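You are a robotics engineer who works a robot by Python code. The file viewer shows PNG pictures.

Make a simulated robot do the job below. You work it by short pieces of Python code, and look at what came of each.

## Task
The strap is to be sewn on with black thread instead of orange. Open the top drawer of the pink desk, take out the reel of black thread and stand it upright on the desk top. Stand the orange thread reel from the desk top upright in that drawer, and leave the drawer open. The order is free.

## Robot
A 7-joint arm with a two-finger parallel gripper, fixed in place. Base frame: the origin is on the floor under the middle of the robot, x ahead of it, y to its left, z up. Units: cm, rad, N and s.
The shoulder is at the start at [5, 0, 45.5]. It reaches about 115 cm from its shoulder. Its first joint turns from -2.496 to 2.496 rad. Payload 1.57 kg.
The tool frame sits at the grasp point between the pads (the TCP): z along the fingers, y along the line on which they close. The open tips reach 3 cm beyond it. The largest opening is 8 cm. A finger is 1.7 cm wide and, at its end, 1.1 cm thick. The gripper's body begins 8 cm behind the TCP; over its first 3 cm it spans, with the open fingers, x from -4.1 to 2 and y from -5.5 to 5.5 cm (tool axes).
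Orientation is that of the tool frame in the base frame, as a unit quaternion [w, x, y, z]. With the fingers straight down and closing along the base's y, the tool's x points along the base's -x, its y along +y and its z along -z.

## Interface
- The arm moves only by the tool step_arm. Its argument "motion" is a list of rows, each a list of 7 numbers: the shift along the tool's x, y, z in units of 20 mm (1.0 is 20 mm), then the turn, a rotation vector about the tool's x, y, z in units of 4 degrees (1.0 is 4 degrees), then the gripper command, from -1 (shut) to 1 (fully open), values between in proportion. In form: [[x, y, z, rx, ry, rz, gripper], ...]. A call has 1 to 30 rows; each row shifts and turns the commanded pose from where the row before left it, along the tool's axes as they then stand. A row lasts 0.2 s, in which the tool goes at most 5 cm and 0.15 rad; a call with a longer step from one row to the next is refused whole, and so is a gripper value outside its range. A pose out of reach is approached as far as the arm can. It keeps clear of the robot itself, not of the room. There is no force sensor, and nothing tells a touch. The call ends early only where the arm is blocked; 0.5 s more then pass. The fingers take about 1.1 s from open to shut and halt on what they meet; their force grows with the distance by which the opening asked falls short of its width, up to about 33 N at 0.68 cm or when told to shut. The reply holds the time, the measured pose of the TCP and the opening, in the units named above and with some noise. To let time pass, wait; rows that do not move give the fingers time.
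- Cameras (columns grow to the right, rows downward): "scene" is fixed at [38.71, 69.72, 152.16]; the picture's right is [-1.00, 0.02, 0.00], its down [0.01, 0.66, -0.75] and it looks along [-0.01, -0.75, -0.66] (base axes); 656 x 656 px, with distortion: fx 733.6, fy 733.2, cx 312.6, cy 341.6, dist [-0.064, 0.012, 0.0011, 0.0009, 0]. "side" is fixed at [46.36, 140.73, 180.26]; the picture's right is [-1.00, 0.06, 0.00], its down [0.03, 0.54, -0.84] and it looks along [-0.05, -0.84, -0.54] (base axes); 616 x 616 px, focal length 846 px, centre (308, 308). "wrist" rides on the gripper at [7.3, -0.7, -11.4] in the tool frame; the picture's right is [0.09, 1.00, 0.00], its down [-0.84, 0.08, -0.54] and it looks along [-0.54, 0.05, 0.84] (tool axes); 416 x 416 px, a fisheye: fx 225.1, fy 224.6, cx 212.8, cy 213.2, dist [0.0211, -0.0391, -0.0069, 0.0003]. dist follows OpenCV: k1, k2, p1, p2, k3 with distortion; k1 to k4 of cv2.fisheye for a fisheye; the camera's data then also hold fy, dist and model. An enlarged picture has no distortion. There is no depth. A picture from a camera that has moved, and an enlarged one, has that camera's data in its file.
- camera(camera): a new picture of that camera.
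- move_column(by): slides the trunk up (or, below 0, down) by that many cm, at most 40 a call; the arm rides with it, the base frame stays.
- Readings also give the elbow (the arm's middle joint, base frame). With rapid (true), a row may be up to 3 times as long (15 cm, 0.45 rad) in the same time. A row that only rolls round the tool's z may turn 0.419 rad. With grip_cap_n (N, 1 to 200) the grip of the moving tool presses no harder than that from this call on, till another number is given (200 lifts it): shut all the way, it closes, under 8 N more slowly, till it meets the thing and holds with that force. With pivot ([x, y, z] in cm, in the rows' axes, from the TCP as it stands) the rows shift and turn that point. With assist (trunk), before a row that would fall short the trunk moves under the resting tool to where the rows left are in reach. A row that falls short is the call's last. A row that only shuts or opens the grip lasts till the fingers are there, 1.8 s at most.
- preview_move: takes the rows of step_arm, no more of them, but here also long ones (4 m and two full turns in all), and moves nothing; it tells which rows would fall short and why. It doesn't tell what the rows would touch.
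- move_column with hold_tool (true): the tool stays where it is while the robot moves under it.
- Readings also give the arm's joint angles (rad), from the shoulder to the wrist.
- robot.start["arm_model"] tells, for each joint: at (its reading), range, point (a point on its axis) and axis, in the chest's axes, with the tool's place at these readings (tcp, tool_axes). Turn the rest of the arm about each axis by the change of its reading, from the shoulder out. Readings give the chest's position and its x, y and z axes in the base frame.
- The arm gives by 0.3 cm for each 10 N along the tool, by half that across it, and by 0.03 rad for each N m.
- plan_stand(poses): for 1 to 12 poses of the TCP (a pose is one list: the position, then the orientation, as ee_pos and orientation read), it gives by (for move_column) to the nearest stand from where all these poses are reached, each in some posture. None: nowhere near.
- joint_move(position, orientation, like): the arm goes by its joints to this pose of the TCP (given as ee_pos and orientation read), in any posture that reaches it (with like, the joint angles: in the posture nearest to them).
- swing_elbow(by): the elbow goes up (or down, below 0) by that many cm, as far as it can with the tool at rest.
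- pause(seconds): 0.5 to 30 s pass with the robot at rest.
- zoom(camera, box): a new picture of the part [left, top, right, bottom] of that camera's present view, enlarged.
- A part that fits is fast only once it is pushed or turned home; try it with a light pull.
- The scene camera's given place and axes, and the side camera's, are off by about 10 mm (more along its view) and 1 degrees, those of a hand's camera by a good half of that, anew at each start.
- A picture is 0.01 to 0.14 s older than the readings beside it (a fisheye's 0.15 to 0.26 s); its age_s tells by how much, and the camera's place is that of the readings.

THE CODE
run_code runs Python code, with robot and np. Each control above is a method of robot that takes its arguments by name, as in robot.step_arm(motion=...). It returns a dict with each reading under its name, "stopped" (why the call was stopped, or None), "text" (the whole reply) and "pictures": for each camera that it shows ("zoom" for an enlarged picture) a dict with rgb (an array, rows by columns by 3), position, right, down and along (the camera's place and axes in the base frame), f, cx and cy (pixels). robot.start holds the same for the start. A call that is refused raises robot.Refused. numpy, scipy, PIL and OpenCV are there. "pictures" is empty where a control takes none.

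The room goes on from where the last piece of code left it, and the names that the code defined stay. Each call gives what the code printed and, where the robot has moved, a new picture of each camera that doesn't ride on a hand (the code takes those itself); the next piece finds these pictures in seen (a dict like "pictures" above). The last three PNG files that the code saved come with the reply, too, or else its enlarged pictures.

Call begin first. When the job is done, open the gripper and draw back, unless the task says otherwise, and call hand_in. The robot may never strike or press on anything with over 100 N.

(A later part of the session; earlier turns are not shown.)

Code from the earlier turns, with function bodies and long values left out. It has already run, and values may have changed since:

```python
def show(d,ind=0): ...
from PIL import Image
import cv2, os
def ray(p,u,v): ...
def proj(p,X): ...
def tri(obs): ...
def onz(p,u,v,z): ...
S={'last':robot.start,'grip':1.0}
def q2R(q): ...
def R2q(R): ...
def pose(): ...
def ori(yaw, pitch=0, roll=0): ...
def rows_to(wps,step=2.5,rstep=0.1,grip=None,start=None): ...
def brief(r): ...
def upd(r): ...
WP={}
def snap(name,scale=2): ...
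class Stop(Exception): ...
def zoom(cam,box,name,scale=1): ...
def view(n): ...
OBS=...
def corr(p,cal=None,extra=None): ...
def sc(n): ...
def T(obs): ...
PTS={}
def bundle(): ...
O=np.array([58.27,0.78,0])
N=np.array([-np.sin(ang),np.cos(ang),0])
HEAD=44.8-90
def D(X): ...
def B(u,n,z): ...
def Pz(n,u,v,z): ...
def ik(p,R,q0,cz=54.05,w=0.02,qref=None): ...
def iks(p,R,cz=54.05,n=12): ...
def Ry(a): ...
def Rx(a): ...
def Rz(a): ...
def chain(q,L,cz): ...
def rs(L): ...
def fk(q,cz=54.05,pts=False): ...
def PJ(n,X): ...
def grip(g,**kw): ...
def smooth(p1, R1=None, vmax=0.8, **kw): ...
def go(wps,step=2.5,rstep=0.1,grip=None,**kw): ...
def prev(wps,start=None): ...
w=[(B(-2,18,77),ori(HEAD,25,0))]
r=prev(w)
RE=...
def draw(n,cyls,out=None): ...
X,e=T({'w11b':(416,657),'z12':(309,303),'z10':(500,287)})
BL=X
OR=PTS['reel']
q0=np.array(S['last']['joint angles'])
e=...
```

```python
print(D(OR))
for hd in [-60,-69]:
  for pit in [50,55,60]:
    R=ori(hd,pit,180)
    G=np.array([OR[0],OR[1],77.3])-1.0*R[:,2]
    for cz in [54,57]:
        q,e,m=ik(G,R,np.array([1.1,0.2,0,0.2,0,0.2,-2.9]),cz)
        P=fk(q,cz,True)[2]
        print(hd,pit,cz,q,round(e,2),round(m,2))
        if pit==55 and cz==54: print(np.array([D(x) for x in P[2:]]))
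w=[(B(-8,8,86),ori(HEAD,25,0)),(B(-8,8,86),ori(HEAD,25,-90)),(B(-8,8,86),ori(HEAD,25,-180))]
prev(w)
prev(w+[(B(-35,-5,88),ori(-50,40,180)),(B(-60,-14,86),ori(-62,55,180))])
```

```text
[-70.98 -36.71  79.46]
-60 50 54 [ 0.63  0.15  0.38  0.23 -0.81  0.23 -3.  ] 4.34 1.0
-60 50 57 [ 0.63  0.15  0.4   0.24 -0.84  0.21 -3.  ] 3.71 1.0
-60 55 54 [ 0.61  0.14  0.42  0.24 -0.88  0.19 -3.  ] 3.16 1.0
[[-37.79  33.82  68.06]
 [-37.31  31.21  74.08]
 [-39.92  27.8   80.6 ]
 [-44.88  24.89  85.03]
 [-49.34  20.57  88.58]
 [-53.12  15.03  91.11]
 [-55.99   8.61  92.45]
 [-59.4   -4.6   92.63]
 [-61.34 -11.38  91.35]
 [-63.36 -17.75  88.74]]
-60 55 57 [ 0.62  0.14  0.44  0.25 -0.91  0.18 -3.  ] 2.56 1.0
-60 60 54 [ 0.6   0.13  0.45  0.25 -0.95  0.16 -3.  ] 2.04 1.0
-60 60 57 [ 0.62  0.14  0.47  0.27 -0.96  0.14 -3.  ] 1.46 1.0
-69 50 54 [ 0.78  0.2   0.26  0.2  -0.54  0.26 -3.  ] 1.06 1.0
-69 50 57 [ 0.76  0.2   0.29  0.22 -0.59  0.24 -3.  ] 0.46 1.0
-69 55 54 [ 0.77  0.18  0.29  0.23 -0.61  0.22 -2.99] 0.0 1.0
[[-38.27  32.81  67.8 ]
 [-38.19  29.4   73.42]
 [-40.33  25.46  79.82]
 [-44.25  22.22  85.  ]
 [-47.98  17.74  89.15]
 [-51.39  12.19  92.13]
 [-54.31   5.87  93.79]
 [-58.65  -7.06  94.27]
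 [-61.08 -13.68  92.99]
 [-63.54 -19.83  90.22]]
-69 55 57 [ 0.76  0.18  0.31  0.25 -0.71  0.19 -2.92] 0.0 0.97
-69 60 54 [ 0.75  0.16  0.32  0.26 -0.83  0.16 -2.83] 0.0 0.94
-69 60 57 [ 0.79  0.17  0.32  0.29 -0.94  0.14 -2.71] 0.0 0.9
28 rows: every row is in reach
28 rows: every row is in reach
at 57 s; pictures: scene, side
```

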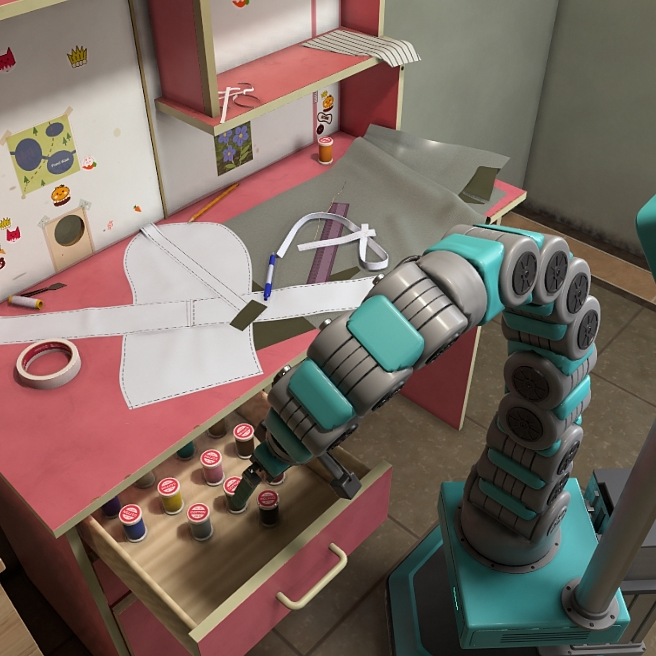

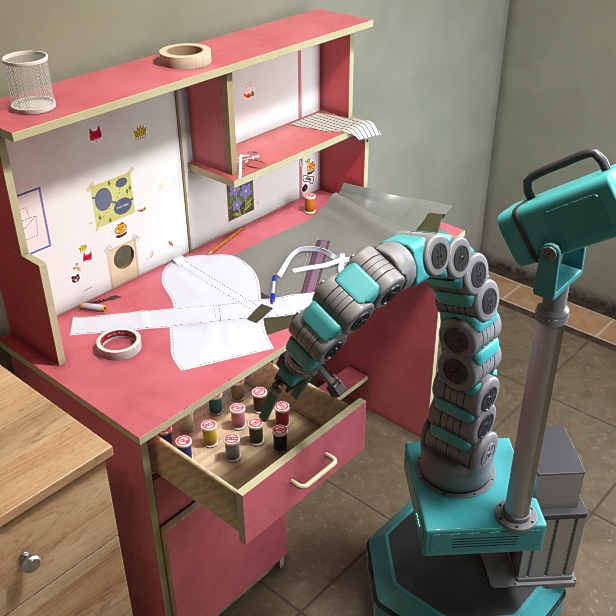

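```python
for hd in [-75,-80]:
  for pit in [50,55]:
    R=ori(hd,pit,180)
    for back in [1,20]:
        G=np.array([OR[0],OR[1],77.3])-1.0*R[:,2]
        if back>1: G=G-np.array([R[0,2],R[1,2],0])*back+[0,0,5]
        q,e,m=ik(G,R,np.array([1.1,0.2,0,0.2,0,0.2,-2.9]),54)
        print(hd,pit,back,D(G),q,round(e,2),round(m,2))
RO=ori(-77,53,180)
w=[(B(-8,8,86),ori(HEAD,25,0)),(B(-8,8,86),ori(HEAD,25,-90)),(B(-8,8,86),ori(HEAD,25,-180))]
w2=[(B(-33,-4,87),ori(-62,40,180)),(B(-58,-16,85),RO)]
r=prev(w+w2); assert 'every row' in r['text']
go(w[:1]); go(w[1:],rstep=0.13)
go(w2[:1])
```

```text
-75 50 1 [-70.6  -36.05  77.94] [ 0.86  0.21  0.19  0.2  -0.5   0.28 -2.9 ] 0.0 0.97
-75 50 20 [-62.99 -22.75  82.94] [ 0.7   0.04  0.28  0.34 -1.06  0.3  -2.48] 0.0 0.82
-75 55 1 [-70.58 -36.    77.87] [ 0.85  0.19  0.21  0.24 -0.66  0.22 -2.77] 0.0 0.92
-75 55 20 [-62.43 -21.79  82.87] [ 0.73  0.01  0.29  0.39 -1.25  0.26 -2.28] 0.0 0.76
-80 50 1 [-70.55 -36.08  77.94] [ 0.88  0.22  0.16  0.2  -0.55  0.28 -2.75] 0.0 0.92
-80 50 20 [-61.8  -23.5   82.94] [ 0.7   0.05  0.23  0.34 -1.03  0.31 -2.35] 0.0 0.78
-80 55 1 [-70.52 -36.04  77.87] [ 0.84  0.19  0.19  0.24 -0.76  0.23 -2.6 ] 0.0 0.86
-80 55 20 [-61.17 -22.59  82.87] [ 0.7   0.03  0.25  0.38 -1.25  0.28 -2.14] 0.0 0.71
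27 rows: every row is in reach
t 58.8 pos [46.79, 0.76, 85.9] q [0.2, 0.376, 0.901, -0.082] open 7.96 J [-0.714, -0.03, 0.183, 0.311, -0.841, 0.614, 1.23] elb [17.87, -2.39, 106.21] trunk [-17.5, 3.5]  
  err [-0.17 -0.06 -0.1 ] [ 0.11 -0.03 -0.13]
t 64.5 pos [47.08, 0.89, 86.03] q [0.086, 0.901, -0.374, 0.204] open 7.96 J [-0.761, -0.03, 0.202, 0.307, -0.901, 0.621, -1.895] elb [18.49, -2.48, 106.18] trunk [-17.5, 3.5]  
  err [0.12 0.07 0.03] [ 0.09 -0.57  0.13]
t 68.1 pos [37.82, -25.36, 86.82] q [0.174, 0.805, -0.486, 0.293] open 7.96 J [-0.225, -0.133, 0.279, 0.41, -1.225, 0.564, -1.955] elb [6.49, -13.33, 103.25] trunk [-17.5, 3.5]  
  err [ 0.15 -0.05 -0.18] [-0.11  0.16 -0.28]
at 68 s; pictures: scene, side
```

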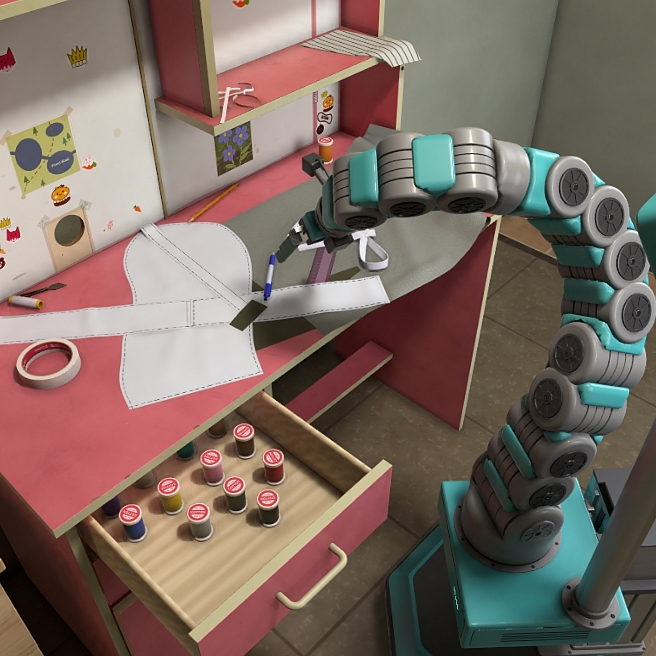

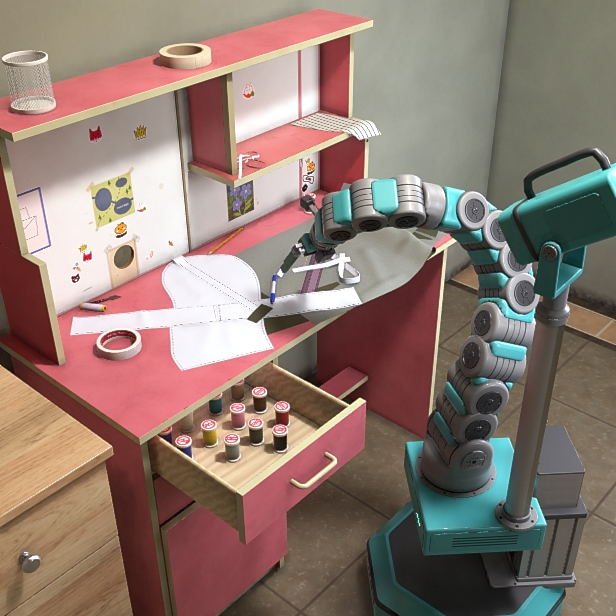

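```python
go(w2[1:])
upd(robot.pause(seconds=0.5)); snap('w12')
zoom('wrist',[120,20,300,200],'w12z')
zoom('scene',[250,20,470,240],'z13')
```

```text
t 71.5 pos [28.39, -51.41, 85.06] q [0.277, 0.703, -0.556, 0.347] open 7.96 J [0.351, -0.094, 0.471, 0.401, -1.71, 0.442, -2.133] elb [2.39, -20.76, 97.46] trunk [-17.5, 3.5]  
  err [0.   0.03 0.06] [-0.05  0.29  0.3 ]
t 72.0 pos [28.39, -51.41, 85.07] q [0.277, 0.702, -0.555, 0.348] open 7.96 J [0.351, -0.094, 0.471, 0.401, -1.71, 0.442, -2.133] elb [2.39, -20.76, 97.46] trunk [-17.5, 3.5]
at 72 s; pictures: scene, side, w12.png, w12z.png, z13.png
```

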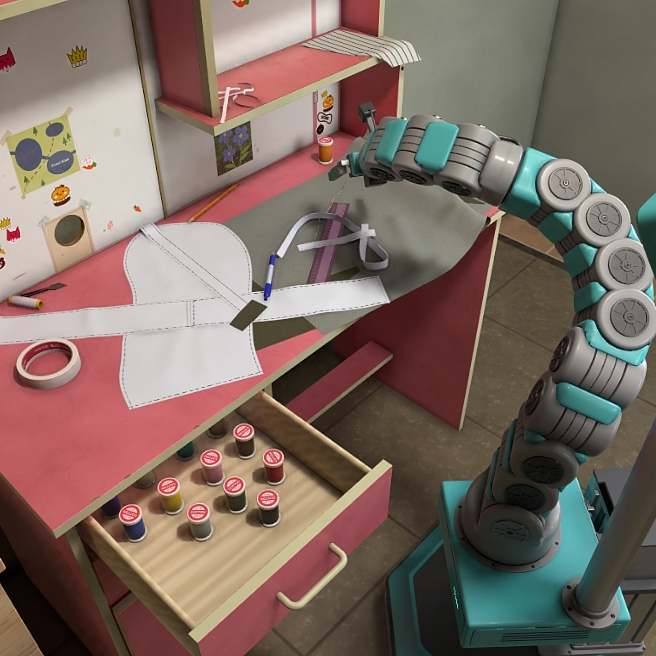

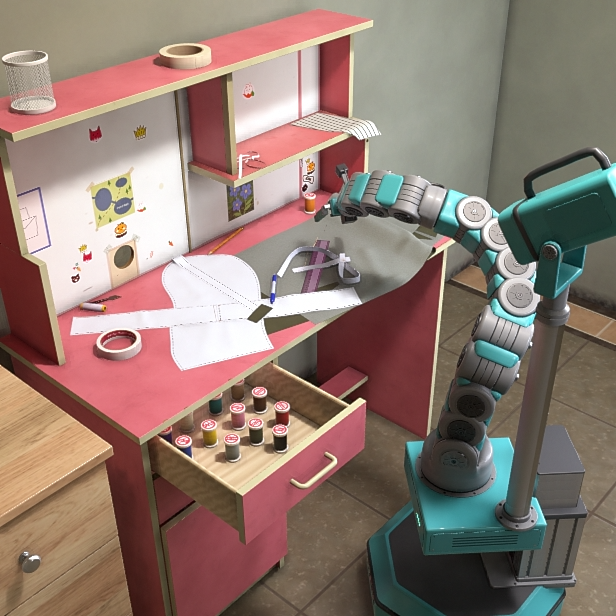

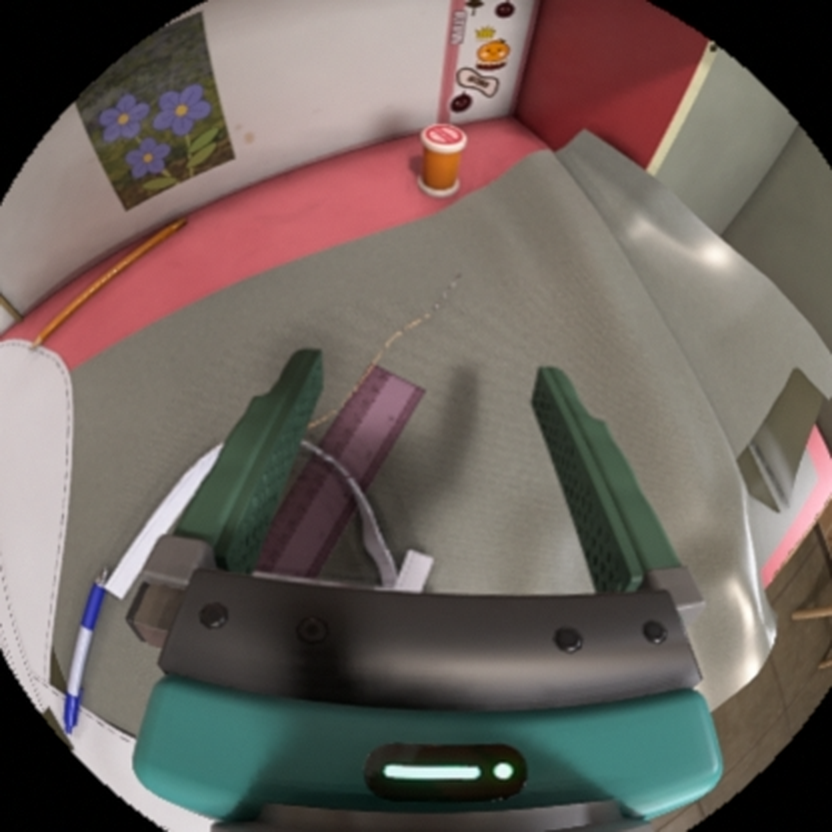

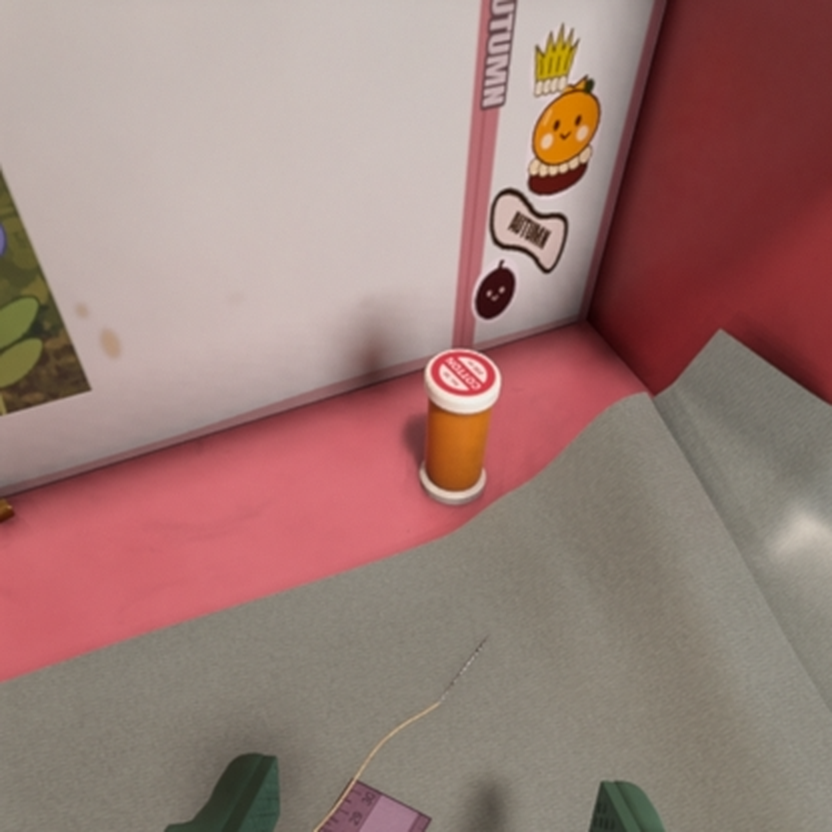

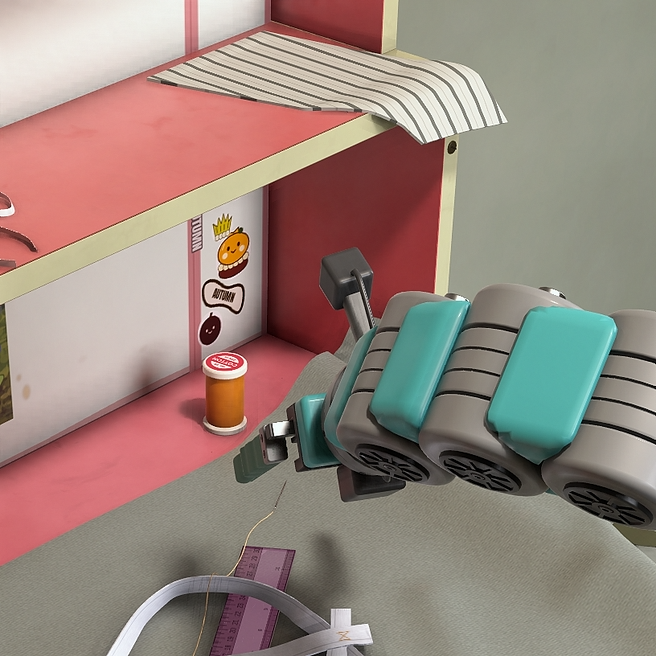

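```python
WP['w12']['cam']='wrist'
OBS['reel']['w12z']=(463,373); OBS['needle']['w12z']=(486,639); OBS['backc']['w12z']=(585,319); OBS['picc']['w12z']=(91,390); OBS['ru1']['w12z']=(432,820); OBS['ru2']['w12z']=(358,780)
OBS['screw']={'z4':(550,134),'z5':(524,170),'w12':(713,48)}
OBS['clothc']={'z3':(505,171),'w12z':(720,329),'z5':(458,288)}
OBS['black']['w11b']=(416,657)
bundle()
for k in ['reel','needle','ru1','ru2','backc','pencil','screw','clothc','black','papL','papR','deskc']: print(k,D(PTS[k]))
X,e=T({'z3':(453,238),'w12z':(640,393)}); print('ridge',D(X),e)
for nm,o in {'shelfcorner top':{'z4':(42,293),'z5':(152,283)},'cloth tip':{'z4':(525,131),'z5':(503,167)},'cloth tip2':{'z4':(603,112),'z5':(564,153)}}.items():
    X,e=T(o); print(nm,D(X),e)
def Pn(n,u,v,nn):
    o,d=ray(corr(view(n)),u/sc(n),v/sc(n)); t=(nn-(o-O)@N)/(d@N); return o+t*d
for nn in [-28,-26]:
    print(nn,[D(Pn('z4',*uv,nn)) for uv in [(42,293),(46,318),(478,105),(500,115),(525,131),(603,112)]])
```

```text
reel [ 33.7  -75.2   79.34] [('w4z', 0.7), ('z4', 0.5), ('z5', 0.5), ('z3', 0.2), ('w12z', 0.4)]
fA [ 51.18 -68.68  84.06] [('w4z', 0.2), ('z4', 0.6), ('z5', 0.5)]
fB [ 53.7  -66.3   81.28] [('w4z', 0.2), ('z4', 0.5), ('z5', 0.8)]
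fC [ 54.12 -65.89  85.75] [('w4z', 0.7), ('z4', 3.3), ('z5', 1.0)]
ru1 [ 29.42 -57.07  74.38] [('w4z', 0.7), ('z4', 1.8), ('z5', 0.7), ('w12z', 0.4)]
ru2 [ 32.77 -57.83  74.36] [('w4z', 0.3), ('z4', 0.7), ('z5', 0.4), ('w12z', 0.3)]
pencil [ 52.37 -66.07  74.34] [('w4z', 0.4), ('z4', 0.5), ('z5', 0.2)]
needle [ 29.59 -66.29  74.46] [('w4z', 1.0), ('z4', 0.6), ('z5', 1.3), ('w12z', 0.5)]
backc [ 29.85 -89.75  74.36] [('w4z', 0.4), ('z4', 0.7), ('z5', 0.5), ('w12z', 0.4)]
picc [ 49.29 -70.8   77.47] [('w4z', 0.7), ('z4', 0.1), ('z5', 0.6), ('w12z', 0.4)]
deskc [71.45 17.84 73.78] [('z1', 1.7), ('z2', 1.3), ('w1', 0.6), ('w3', 0.8)]
papL [64.88 -2.61 74.16] [('z1', 0.7), ('z2', 0.6), ('w1', 0.9), ('w2', 0.1)]
papR [45.47 -9.45 74.1 ] [('z1', 0.8), ('z2', 0.4), ('w0', 0.4), ('w1', 0.4), ('w2', 0.7)]
h1L [61.63  4.54 66.29] [('z1', 0.4), ('z2', 0.2), ('w2', 1.6), ('w3', 0.8)]
h1R [54.68 -2.66 66.16] [('z1', 0.2), ('z2', 0.4), ('w1', 0.3), ('w3', 0.1)]
h2L [61.73  4.26 52.58] [('z1', 0.2), ('z2', 0.1), ('w0', 0.3), ('w1', 1.4), ('w2', 1.2), ('w3', 0.6)]
h2R [54.65 -2.69 52.68] [('z1', 0.6), ('z2', 0.8), ('w1', 0.2), ('w2', 1.6), ('w3', 0.7)]
gapR [ 45.98 -11.72  58.61] [('z1', 0.7), ('z2', 1.1), ('w0', 2.0), ('w1', 2.0), ('w2', 1.4), ('w3', 1.1)]
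gapL [70.88 12.97 58.42] [('z1', 0.7), ('z2', 0.3), ('w1', 0.9), ('w2', 0.5), ('w3', 0.8)]
doorTR [ 43.74 -11.53  44.77] [('z1', 0.7), ('z2', 0.1), ('w1', 0.4), ('w2', 1.0), ('w3', 1.1)]
doorBR [ 43.79 -11.8    6.35] [('z1', 0.8), ('w0', 0.7), ('w1', 1.6), ('w2', 2.8), ('w3', 0.9)]
tipP [ 29.63 -34.82  87.03] [('z4', 0.7), ('z5', 0.4)]
tipM [ 20.99 -37.84  87.  ] [('z4', 1.3), ('z5', 1.0)]
c1 [ 21.33 -37.33  87.02] [('w4z', 0.1)]
c2 [ 21.78 -38.52  87.94] [('w4z', 0.1)]
c3 [ 28.94 -34.53  87.07] [('w4z', 0.2)]
c4 [ 29.37 -35.72  87.96] [('w4z', 0.1)]
black [44.87  7.62 65.71] [('z10', 2.6), ('z11', 1.0), ('w11z', 1.5), ('w11b', 0.1)]
green [49.9   5.12 65.79] [('z10', 0.4), ('z11', 0.7), ('w11z', 0.5), ('w10z', 1.1)]
red [44.28  0.16 65.88] [('z10', 1.0), ('z11', 0.2), ('w11z', 0.3), ('w10z', 0.8)]
grey [54.73  9.66 65.77] [('z10', 0.3), ('z11', 0.3), ('w11z', 0.4), ('w10z', 1.0)]
yellow [59.5   5.06 65.82] [('z10', 0.4), ('z11', 0.6), ('w11z', 0.6), ('w10z', 1.5)]
pink [53.65  0.04 65.89] [('z10', 0.8), ('z11', 0.8), ('w11z', 1.2), ('w10z', 1.6)]
h1Rb [54.66 -2.6  66.24] [('z1', 0.3), ('z2', 0.6), ('w5z', 0.3), ('w6z', 0.3)]
screw [ 17.48 -79.5   93.2 ] [('z4', 0.5), ('z5', 0.5), ('w12', 0.1)]
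clothc [ 23.45 -82.01  79.63] [('z3', 1.3), ('w12z', 0.9), ('z5', 0.5)]
{'scene': array([-0.18,  0.65,  0.96,  0.63, -0.79, -0.18]), 'side': array([-0.16, -0.32,  0.07, -0.26, -0.35, -0.1 ]), 'wrist': array([ 0.25, -0.13, -0.69,  0.29, -0.21,  0.57])}
reel [-70.97 -36.6   79.34]
needle [-67.61 -27.38  74.46]
ru1 [-61.24 -20.72  74.38]
ru2 [-59.39 -23.62  74.36]
backc [-83.95 -44.21  74.36]
pencil [-51.29 -43.28  74.34]
screw [-85.51 -28.22  93.2 ]
clothc [-83.04 -34.21  79.63]
black [-4.69 14.29 65.71]
papL [ 2.3  -7.06 74.16]
papR [-16.29   1.76  74.1 ]
deskc [21.37  2.82 73.78]
ridge [-78.37 -33.2   78.54] [0.1, 0.1]
shelfcorner top [-34.53 -27.55  98.58] [0.04, 0.04]
cloth tip [-74.39 -22.03  98.36] [0.01, 0.01]
cloth tip2 [-88.55 -25.64  94.7 ] [0.02, 0.02]
-28 [array([-34.86, -28.  ,  98.36]), array([-34.95, -28.  ,  96.67]), array([-76.32, -28.  ,  98.12]), array([-78.94, -28.  ,  96.64]), array([-82.05, -28.  ,  94.53]), array([-91.83, -28.  ,  93.16])]
-26 [array([-33.33, -26.  ,  99.56]), array([-33.42, -26.  ,  97.9 ]), array([-73.89, -26.  ,  99.33]), array([-76.44, -26.  ,  97.88]), array([-79.49, -26.  ,  95.82]), array([-89.05, -26.  ,  94.48])]
at 72 s; pictures: none, as the robot has not moved
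```

```python
for uv in [(400,552),(450,535),(490,505),(530,480),(570,445),(610,405)]: print(uv,D(Pn('w12z',*uv,-33.3)),D(Pz('w12z',*uv,74.4)))
OR=PTS['reel'].copy()
RO=ori(-77,53,180)
GO=np.array([OR[0],OR[1],77.3])-0.8*RO[:,2]
BK=-np.array([RO[0,2],RO[1,2],0]); BK/=np.linalg.norm(BK); UP=np.array([0,0,1.])
w=[(GO+16*BK+3.5*UP,RO),(GO+9*BK+2.2*UP,RO),(GO+3.5*BK+1.4*UP,RO),(GO,RO)]
r=prev(w); assert 'every row' in r['text']
go(w[:2],step=1.5,grip=0.35)
upd(robot.pause(seconds=0.5)); snap('w13')
zoom('wrist',[130,70,300,240],'w13z')
zoom('side',[270,100,400,230],'z14')
q=S['last']['joint angles']; print(np.array([D(x) for x in fk(q,S['last']['chest position'][2],True)[2][2:]]))
```

```text
(400, 552) [-66.33 -33.3   74.49] [-66.38 -33.38  74.4 ]
(450, 535) [-69.01 -33.3   74.41] [-69.02 -33.31  74.4 ]
(490, 505) [-71.07 -33.3   75.33] [-71.74 -34.16  74.4 ]
(530, 480) [-73.15 -33.3   75.95] [-74.42 -34.77  74.4 ]
(570, 445) [-75.03 -33.3   77.1 ] [-77.62 -36.01  74.4 ]
(610, 405) [-76.73 -33.3   78.46] [-81.23 -37.64  74.4 ]
12 rows: every row is in reach
t 74.7 pos [31.53, -65.83, 79.82] q [0.278, 0.7, -0.558, 0.347] open 5.38 J [0.276, 0.028, 0.524, 0.26, -1.644, 0.335, -2.417] elb [10.77, -28.32, 93.87] trunk [-17.5, 3.5]  
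  err [-0.01 -0.02 -0.16] [ 0.21  0.17 -0.02]
t 75.2 pos [31.53, -65.83, 79.81] q [0.279, 0.7, -0.557, 0.348] open 5.38 J [0.278, 0.028, 0.524, 0.26, -1.646, 0.335, -2.414] elb [10.77, -28.32, 93.87] trunk [-17.5, 3.5]  
[[-38.05  36.37  68.62]
 [-37.78  35.88  75.18]
 [-40.91  33.48  81.92]
 [-46.25  30.14  85.53]
 [-50.44  25.35  88.82]
 [-53.28  19.4   91.61]
 [-54.56  12.68  93.72]
 [-53.91  -0.72  96.17]
 [-54.85  -7.8   95.44]
 [-56.97 -14.11  92.77]]
at 75 s; pictures: scene, side, w13.png, w13z.png, z14.png
```

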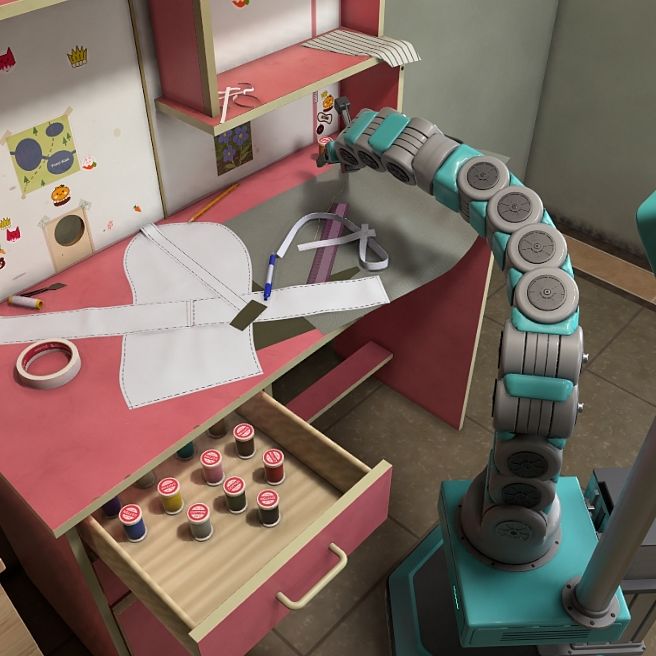

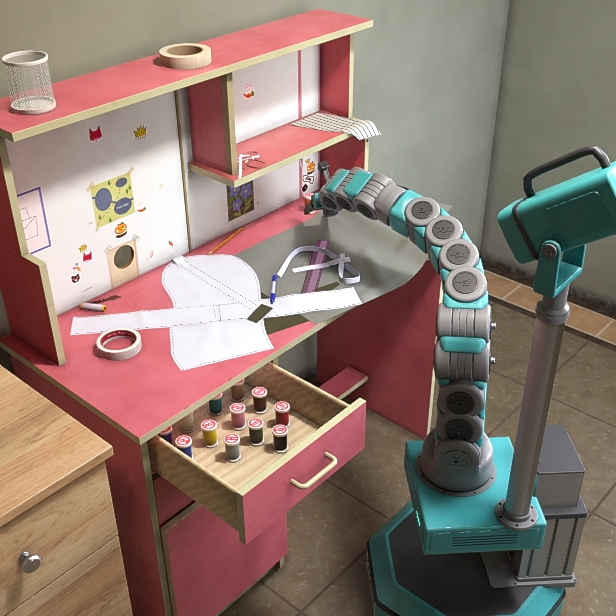

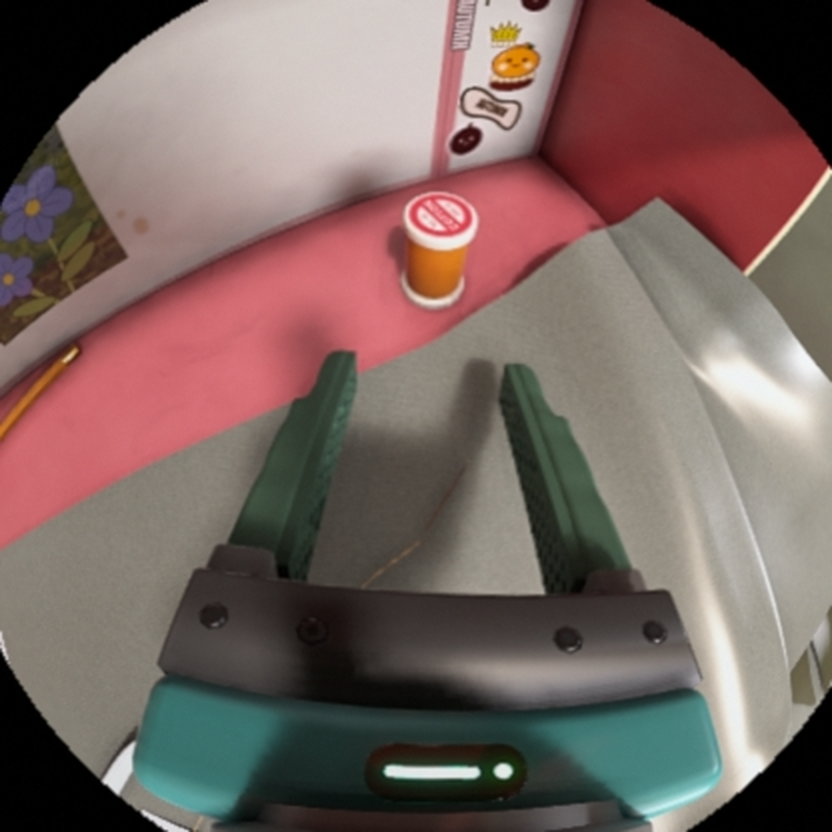

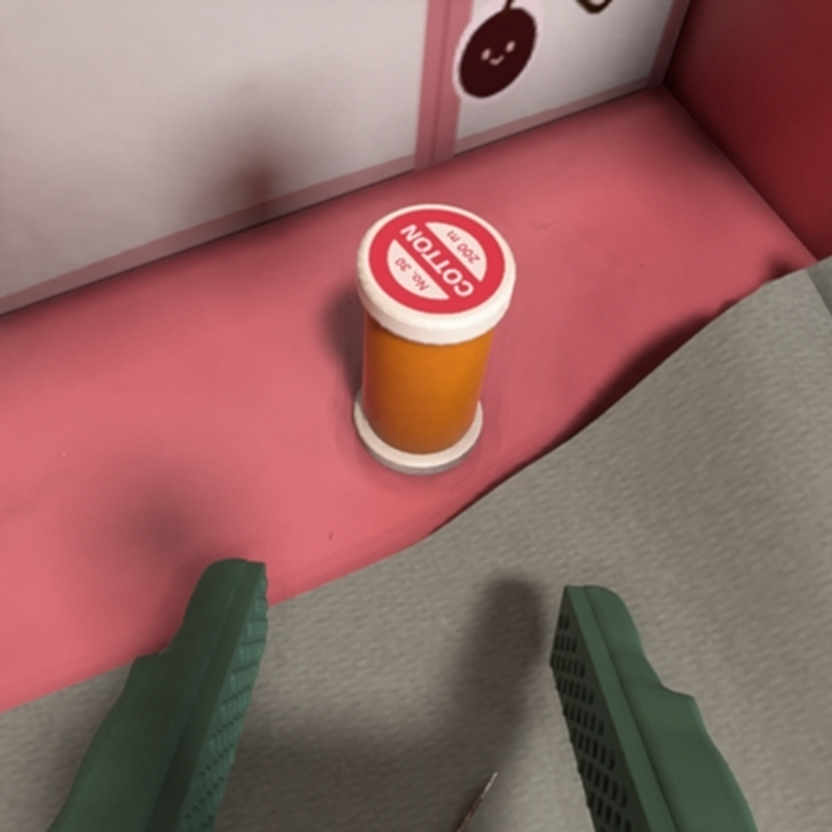

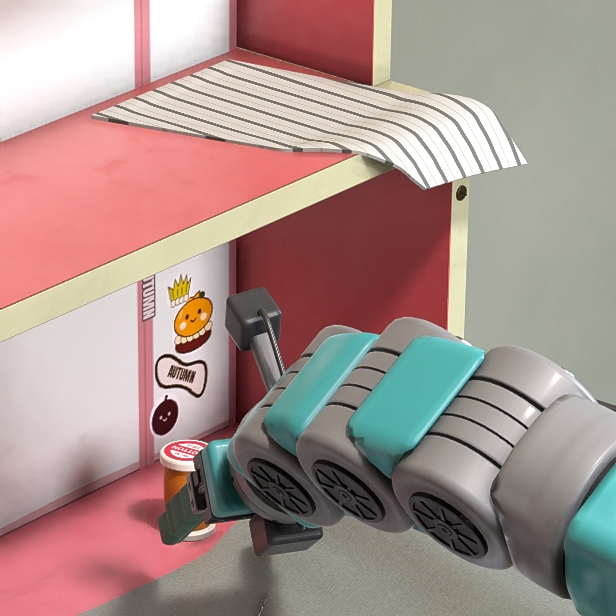

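```python
print(PJ('w13z',OR), D(Pz('w13z',437,259,OR[2])), D(OR))
X,e=T({'w13z':(437,259),'w12z':(463,373),'w4z':(241,301),'z3':(279,254)}); print(D(X),e)
go([(GO+3.5*BK+1.5*UP,RO)],step=1.0)
go([(GO+1.5*BK+0.9*UP,RO),(GO,RO)],step=0.6)
upd(robot.pause(seconds=0.5)); snap('w14')
zoom('wrist',[150,130,290,270],'w14z')
zoom('side',[270,120,380,230],'z15')
print(PJ('w14z',OR))
```

```text
[440.25 261.87] [-70.94 -36.69  79.34] [-70.97 -36.6   79.34]
[-70.92 -36.59  79.37] [0.06, 0.07, 0.02, 0.02]
t 77.5 pos [32.75, -71.08, 79.46] q [0.277, 0.699, -0.558, 0.351] open 5.38 J [0.115, 0.094, 0.555, 0.138, -1.41, 0.305, -2.73] elb [16.32, -30.28, 92.38] trunk [-17.5, 3.5]  
  err [-0.02  0.08  0.18] [-0.1  -0.12 -0.25]
t 79.4 pos [33.53, -74.54, 77.73] q [0.275, 0.702, -0.556, 0.349] open 5.38 J [0.353, 0.188, 0.461, 0.124, -0.958, 0.286, -2.89] elb [19.39, -32.48, 91.24] trunk [-17.9, 3.1]  
  err [-0.03  0.03 -0.05] [-0.31  0.22  0.09]
t 79.9 pos [33.51, -74.55, 77.78] q [0.276, 0.702, -0.557, 0.349] open 5.38 J [0.354, 0.188, 0.461, 0.124, -0.955, 0.286, -2.894] elb [19.04, -32.46, 91.16] trunk [-17.9, 3.1]  
[393.62 361.08]
at 80 s; pictures: scene, side, w14.png, w14z.png, z15.png
```

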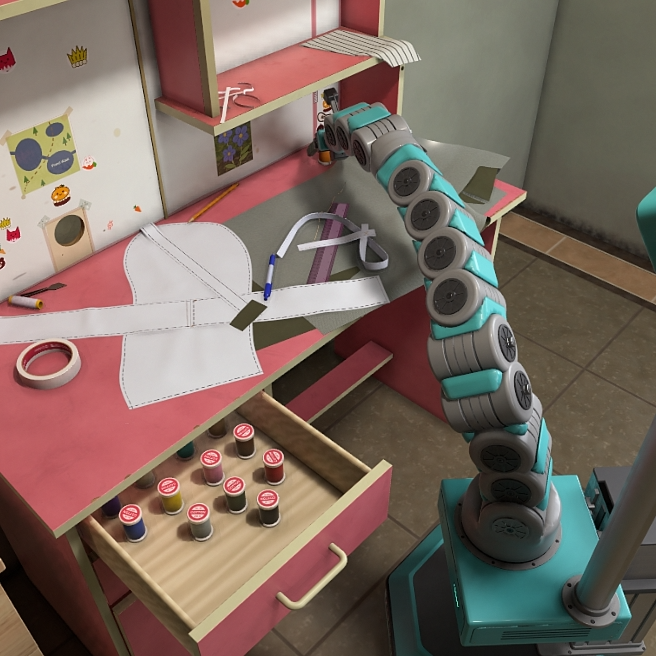

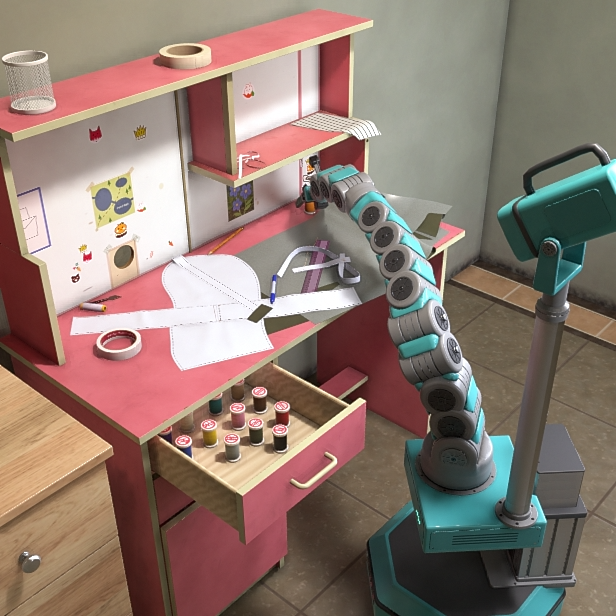

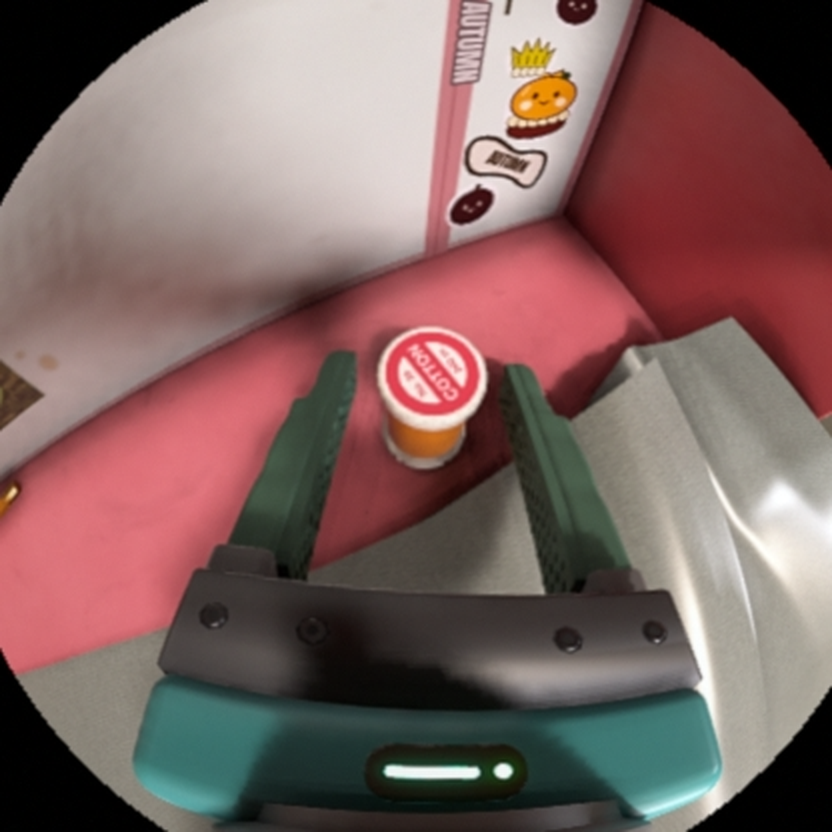

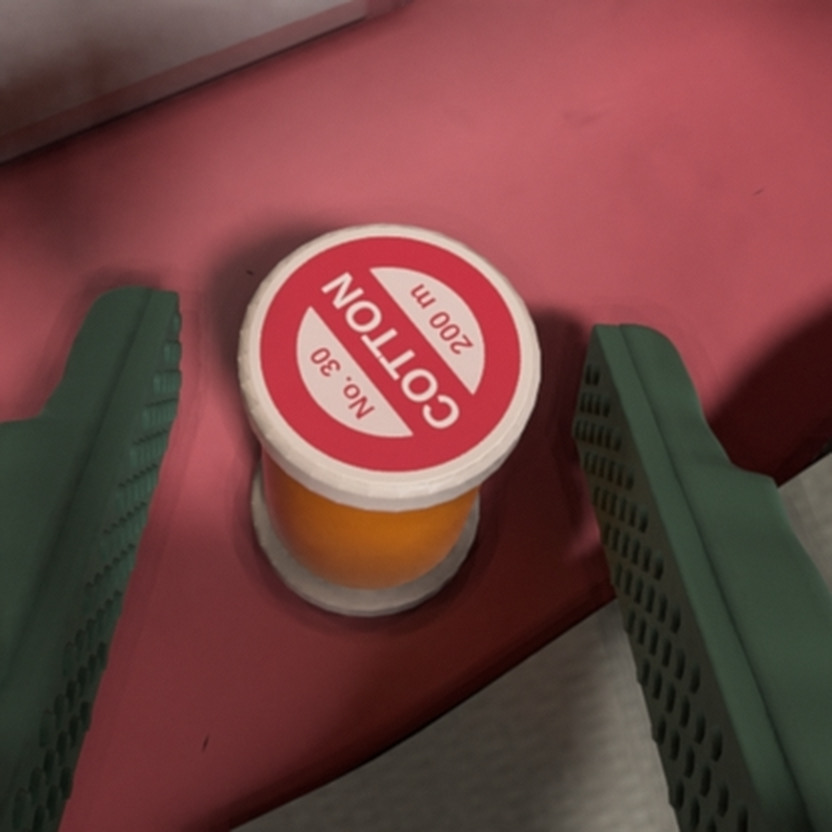

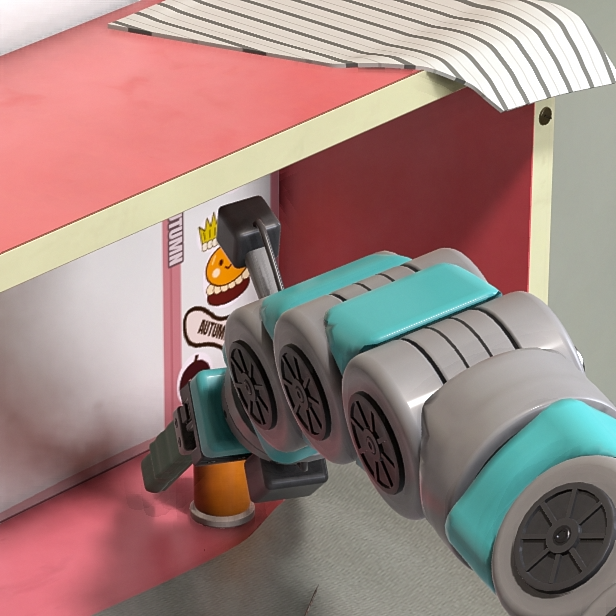

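```python
grip(-1,grip_cap_n=15)
upd(robot.pause(seconds=0.6))
PGO,RGO=pose()
zoom('wrist',[150,130,290,270],'w15z')
smooth(GO+1.5*UP+0.5*BK,RO,vmax=0.5)
upd(robot.pause(seconds=0.5))
zoom('wrist',[150,130,290,270],'w16z')
zoom('side',[285,165,345,225],'z16')
```

```text
t 82.0 pos [33.57, -74.54, 77.74] q [0.277, 0.703, -0.556, 0.347] open 2.78 J [0.356, 0.188, 0.459, 0.124, -0.956, 0.288, -2.892] elb [19.73, -32.43, 91.37] trunk [-17.9, 3.1]  
t 82.6 pos [33.57, -74.54, 77.73] q [0.277, 0.702, -0.556, 0.348] open 2.78 J [0.356, 0.188, 0.459, 0.124, -0.956, 0.288, -2.892] elb [19.43, -32.54, 91.54] trunk [-17.9, 3.1]  
t 83.8 pos [33.26, -74.13, 79.35] q [0.276, 0.701, -0.557, 0.349] open 2.78 J [0.431, 0.187, 0.417, 0.14, -0.915, 0.291, -2.871] elb [18.79, -32.22, 92.49] trunk [-17.9, 3.1]  
  err [-0.19 -0.04  0.07] [-0.15  0.15 -0.02]
t 84.3 pos [33.29, -74.14, 79.32] q [0.276, 0.702, -0.556, 0.35] open 2.78 J [0.431, 0.187, 0.417, 0.14, -0.915, 0.291, -2.869] elb [18.79, -32.22, 92.49] trunk [-17.9, 3.1]
at 84 s; pictures: scene, side, w15z.png, w16z.png, z16.png
```

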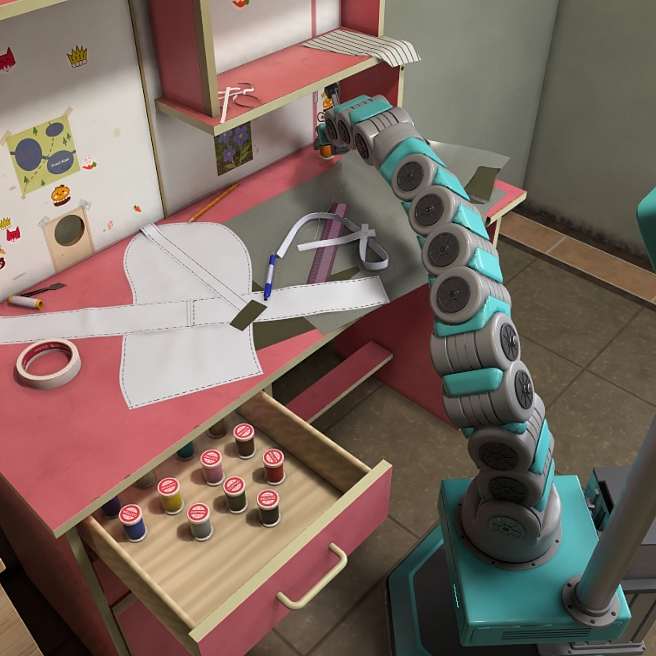

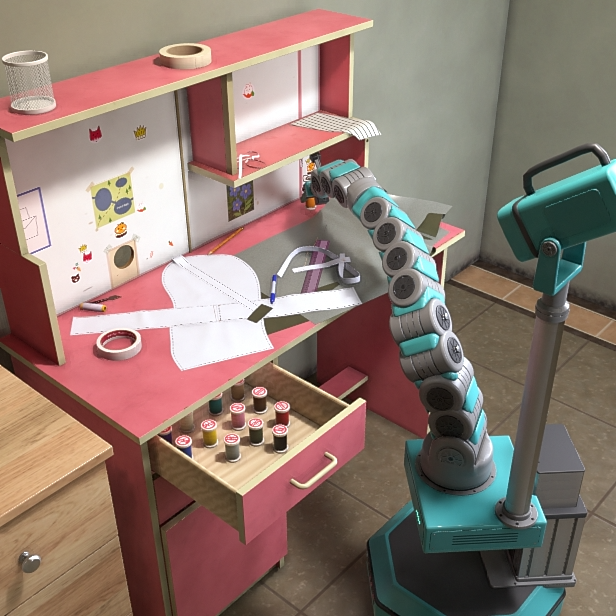

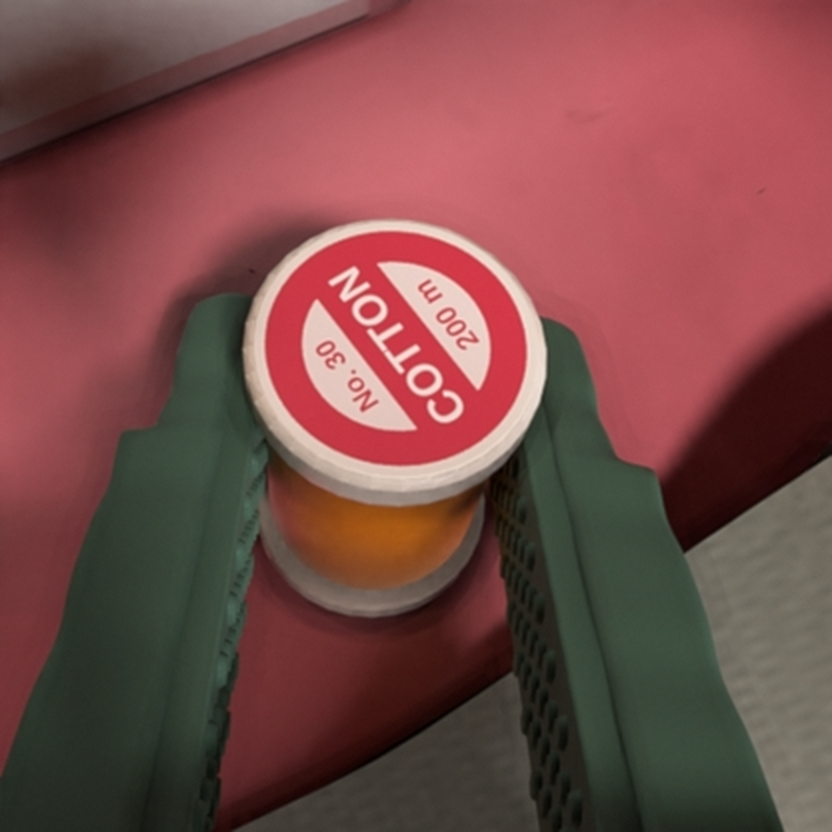

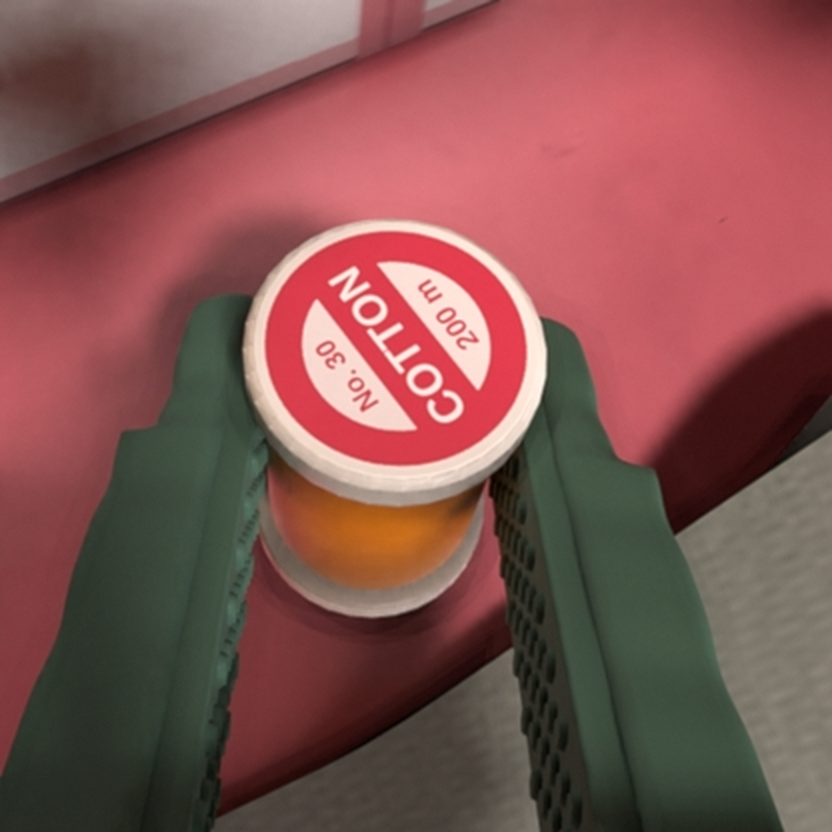

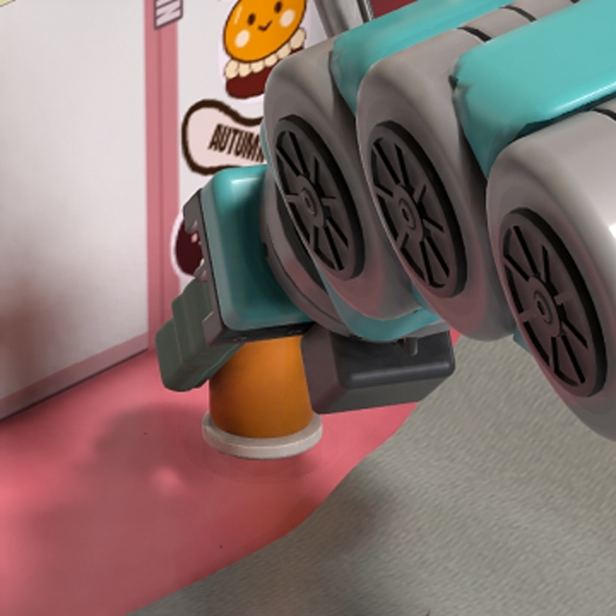

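```python
w=[(GO+4*BK+2.0*UP,RO),(GO+10*BK+3*UP,RO),(GO+18*BK+7*UP,RO)]
w2=[(B(-35,-6,87),ori(-62,53,180)),(B(-10,-4,86),ori(-45,53,180)),(B(9,-6,83),ori(-30,53,180))]
r=prev(w+w2); assert 'every row' in r['text']
go(w,step=1.5)
go(w2[:1],step=2.5)
go(w2[1:],step=2.5)
upd(robot.pause(seconds=0.5)); snap('w17')
zoom('wrist',[150,130,290,270],'w17z')
zoom('side',[130,330,230,430],'z17')
X,e=T({'z9':(624,120),'z10':(0,0)}) if False else (None,None)
print('front top', [D(Pz('z10',*uv,71.5)) for uv in [(310,652),(650,347),(355,656),(656,386)]])
q0=np.array(S['last']['joint angles'])
for (u,n,z) in [(9,-6,79.4),(9,-6,84),(7,15,65.7),(7,15,80),(-4.7,14.2,65.7)]:
    for pit in [15,20,25]:
        q,e,m=ik(B(u,n,z),ori(-25,pit,180),q0,55); print(u,n,z,pit,q,round(e,2),round(m,2))
```

```text
23 rows: every row is in reach
t 87.6 pos [29.58, -56.97, 84.79] q [0.28, 0.698, -0.56, 0.348] open 2.78 J [0.579, -0.002, 0.328, 0.365, -1.325, 0.33, -2.265] elb [7.51, -20.75, 100.36] trunk [-17.5, 3.5]  
  err [0.07 0.07 0.01] [ 0.45 -0.05 -0.26]
t 91.3 pos [37.66, -28.17, 86.92] q [0.23, 0.767, -0.459, 0.384] open 2.78 J [0.178, -0.127, 0.115, 0.483, -1.04, 0.375, -1.976] elb [4.57, -5.18, 104.1] trunk [-17.5, 3.5]  
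  err [-0.   -0.03 -0.08] [-0.15 -0.2   0.13]
t 96.3 pos [68.98, 2.92, 83.11] q [0.114, 0.865, -0.231, 0.431] open 2.78 J [-0.335, 0.087, 0.01, 0.333, -0.812, 0.333, -2.033] elb [28.06, 7.38, 101.52] trunk [-17.5, 3.5]  
  err [0.1  0.06 0.11] [-0.19  0.06  0.  ]
t 96.8 pos [69.0, 2.93, 83.09] q [0.114, 0.866, -0.231, 0.429] open 2.78 J [-0.335, 0.087, 0.01, 0.333, -0.812, 0.333, -2.033] elb [28.0, 7.42, 101.48] trunk [-17.5, 3.5]  
front top [array([15.09, 24.64, 71.5 ]), array([-4.53, 24.62, 71.5 ]), array([13.96, 26.06, 71.5 ]), array([-3.25, 26.2 , 71.5 ])]
9 -6 79.4 15 [-0.08  0.22 -0.02  0.11 -0.11  0.61 -2.64] 0.0 0.9
9 -6 79.4 20 [-0.2   0.19  0.03  0.16 -0.25  0.55 -2.61] 0.0 0.87
9 -6 79.4 25 [-0.36  0.16  0.11  0.2  -0.46  0.5  -2.54] 0.0 0.84
9 -6 84 15 [-0.14  0.25  0.01  0.03 -0.17  0.68 -2.68] 0.63 1.0
9 -6 84 20 [-0.09  0.22 -0.02  0.08 -0.15  0.63 -2.65] 0.0 0.92
9 -6 84 25 [-0.19  0.18  0.01  0.13 -0.27  0.56 -2.61] 0.0 0.87
7 15 65.7 15 [-0.67  0.06  0.2   0.4  -0.66  0.41 -1.95] 0.0 0.65
7 15 65.7 20 [-0.68  0.05  0.19  0.42 -0.74  0.39 -1.86] 0.0 0.62
7 15 65.7 25 [-0.69  0.05  0.17  0.45 -0.81  0.37 -1.76] 0.0 0.59
7 15 80 15 [-0.57  0.08  0.06  0.27 -0.34  0.55 -2.23] 0.0 0.81
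7 15 80 20 [-0.61  0.06  0.06  0.3  -0.41  0.52 -2.17] 0.0 0.76
7 15 80 25 [-0.64  0.05  0.05  0.33 -0.48  0.49 -2.1 ] 0.0 0.72
-4.7 14.2 65.7 15 [-0.5  -0.03  0.25  0.5  -0.77  0.4  -1.92] 0.0 0.68
-4.7 14.2 65.7 20 [-0.52 -0.04  0.23  0.52 -0.85  0.38 -1.82] 0.0 0.73
-4.7 14.2 65.7 25 [-0.53 -0.05  0.21  0.54 -0.92  0.36 -1.72] 0.0 0.77
at 97 s; pictures: scene, side, w17.png, w17z.png, z17.png
```

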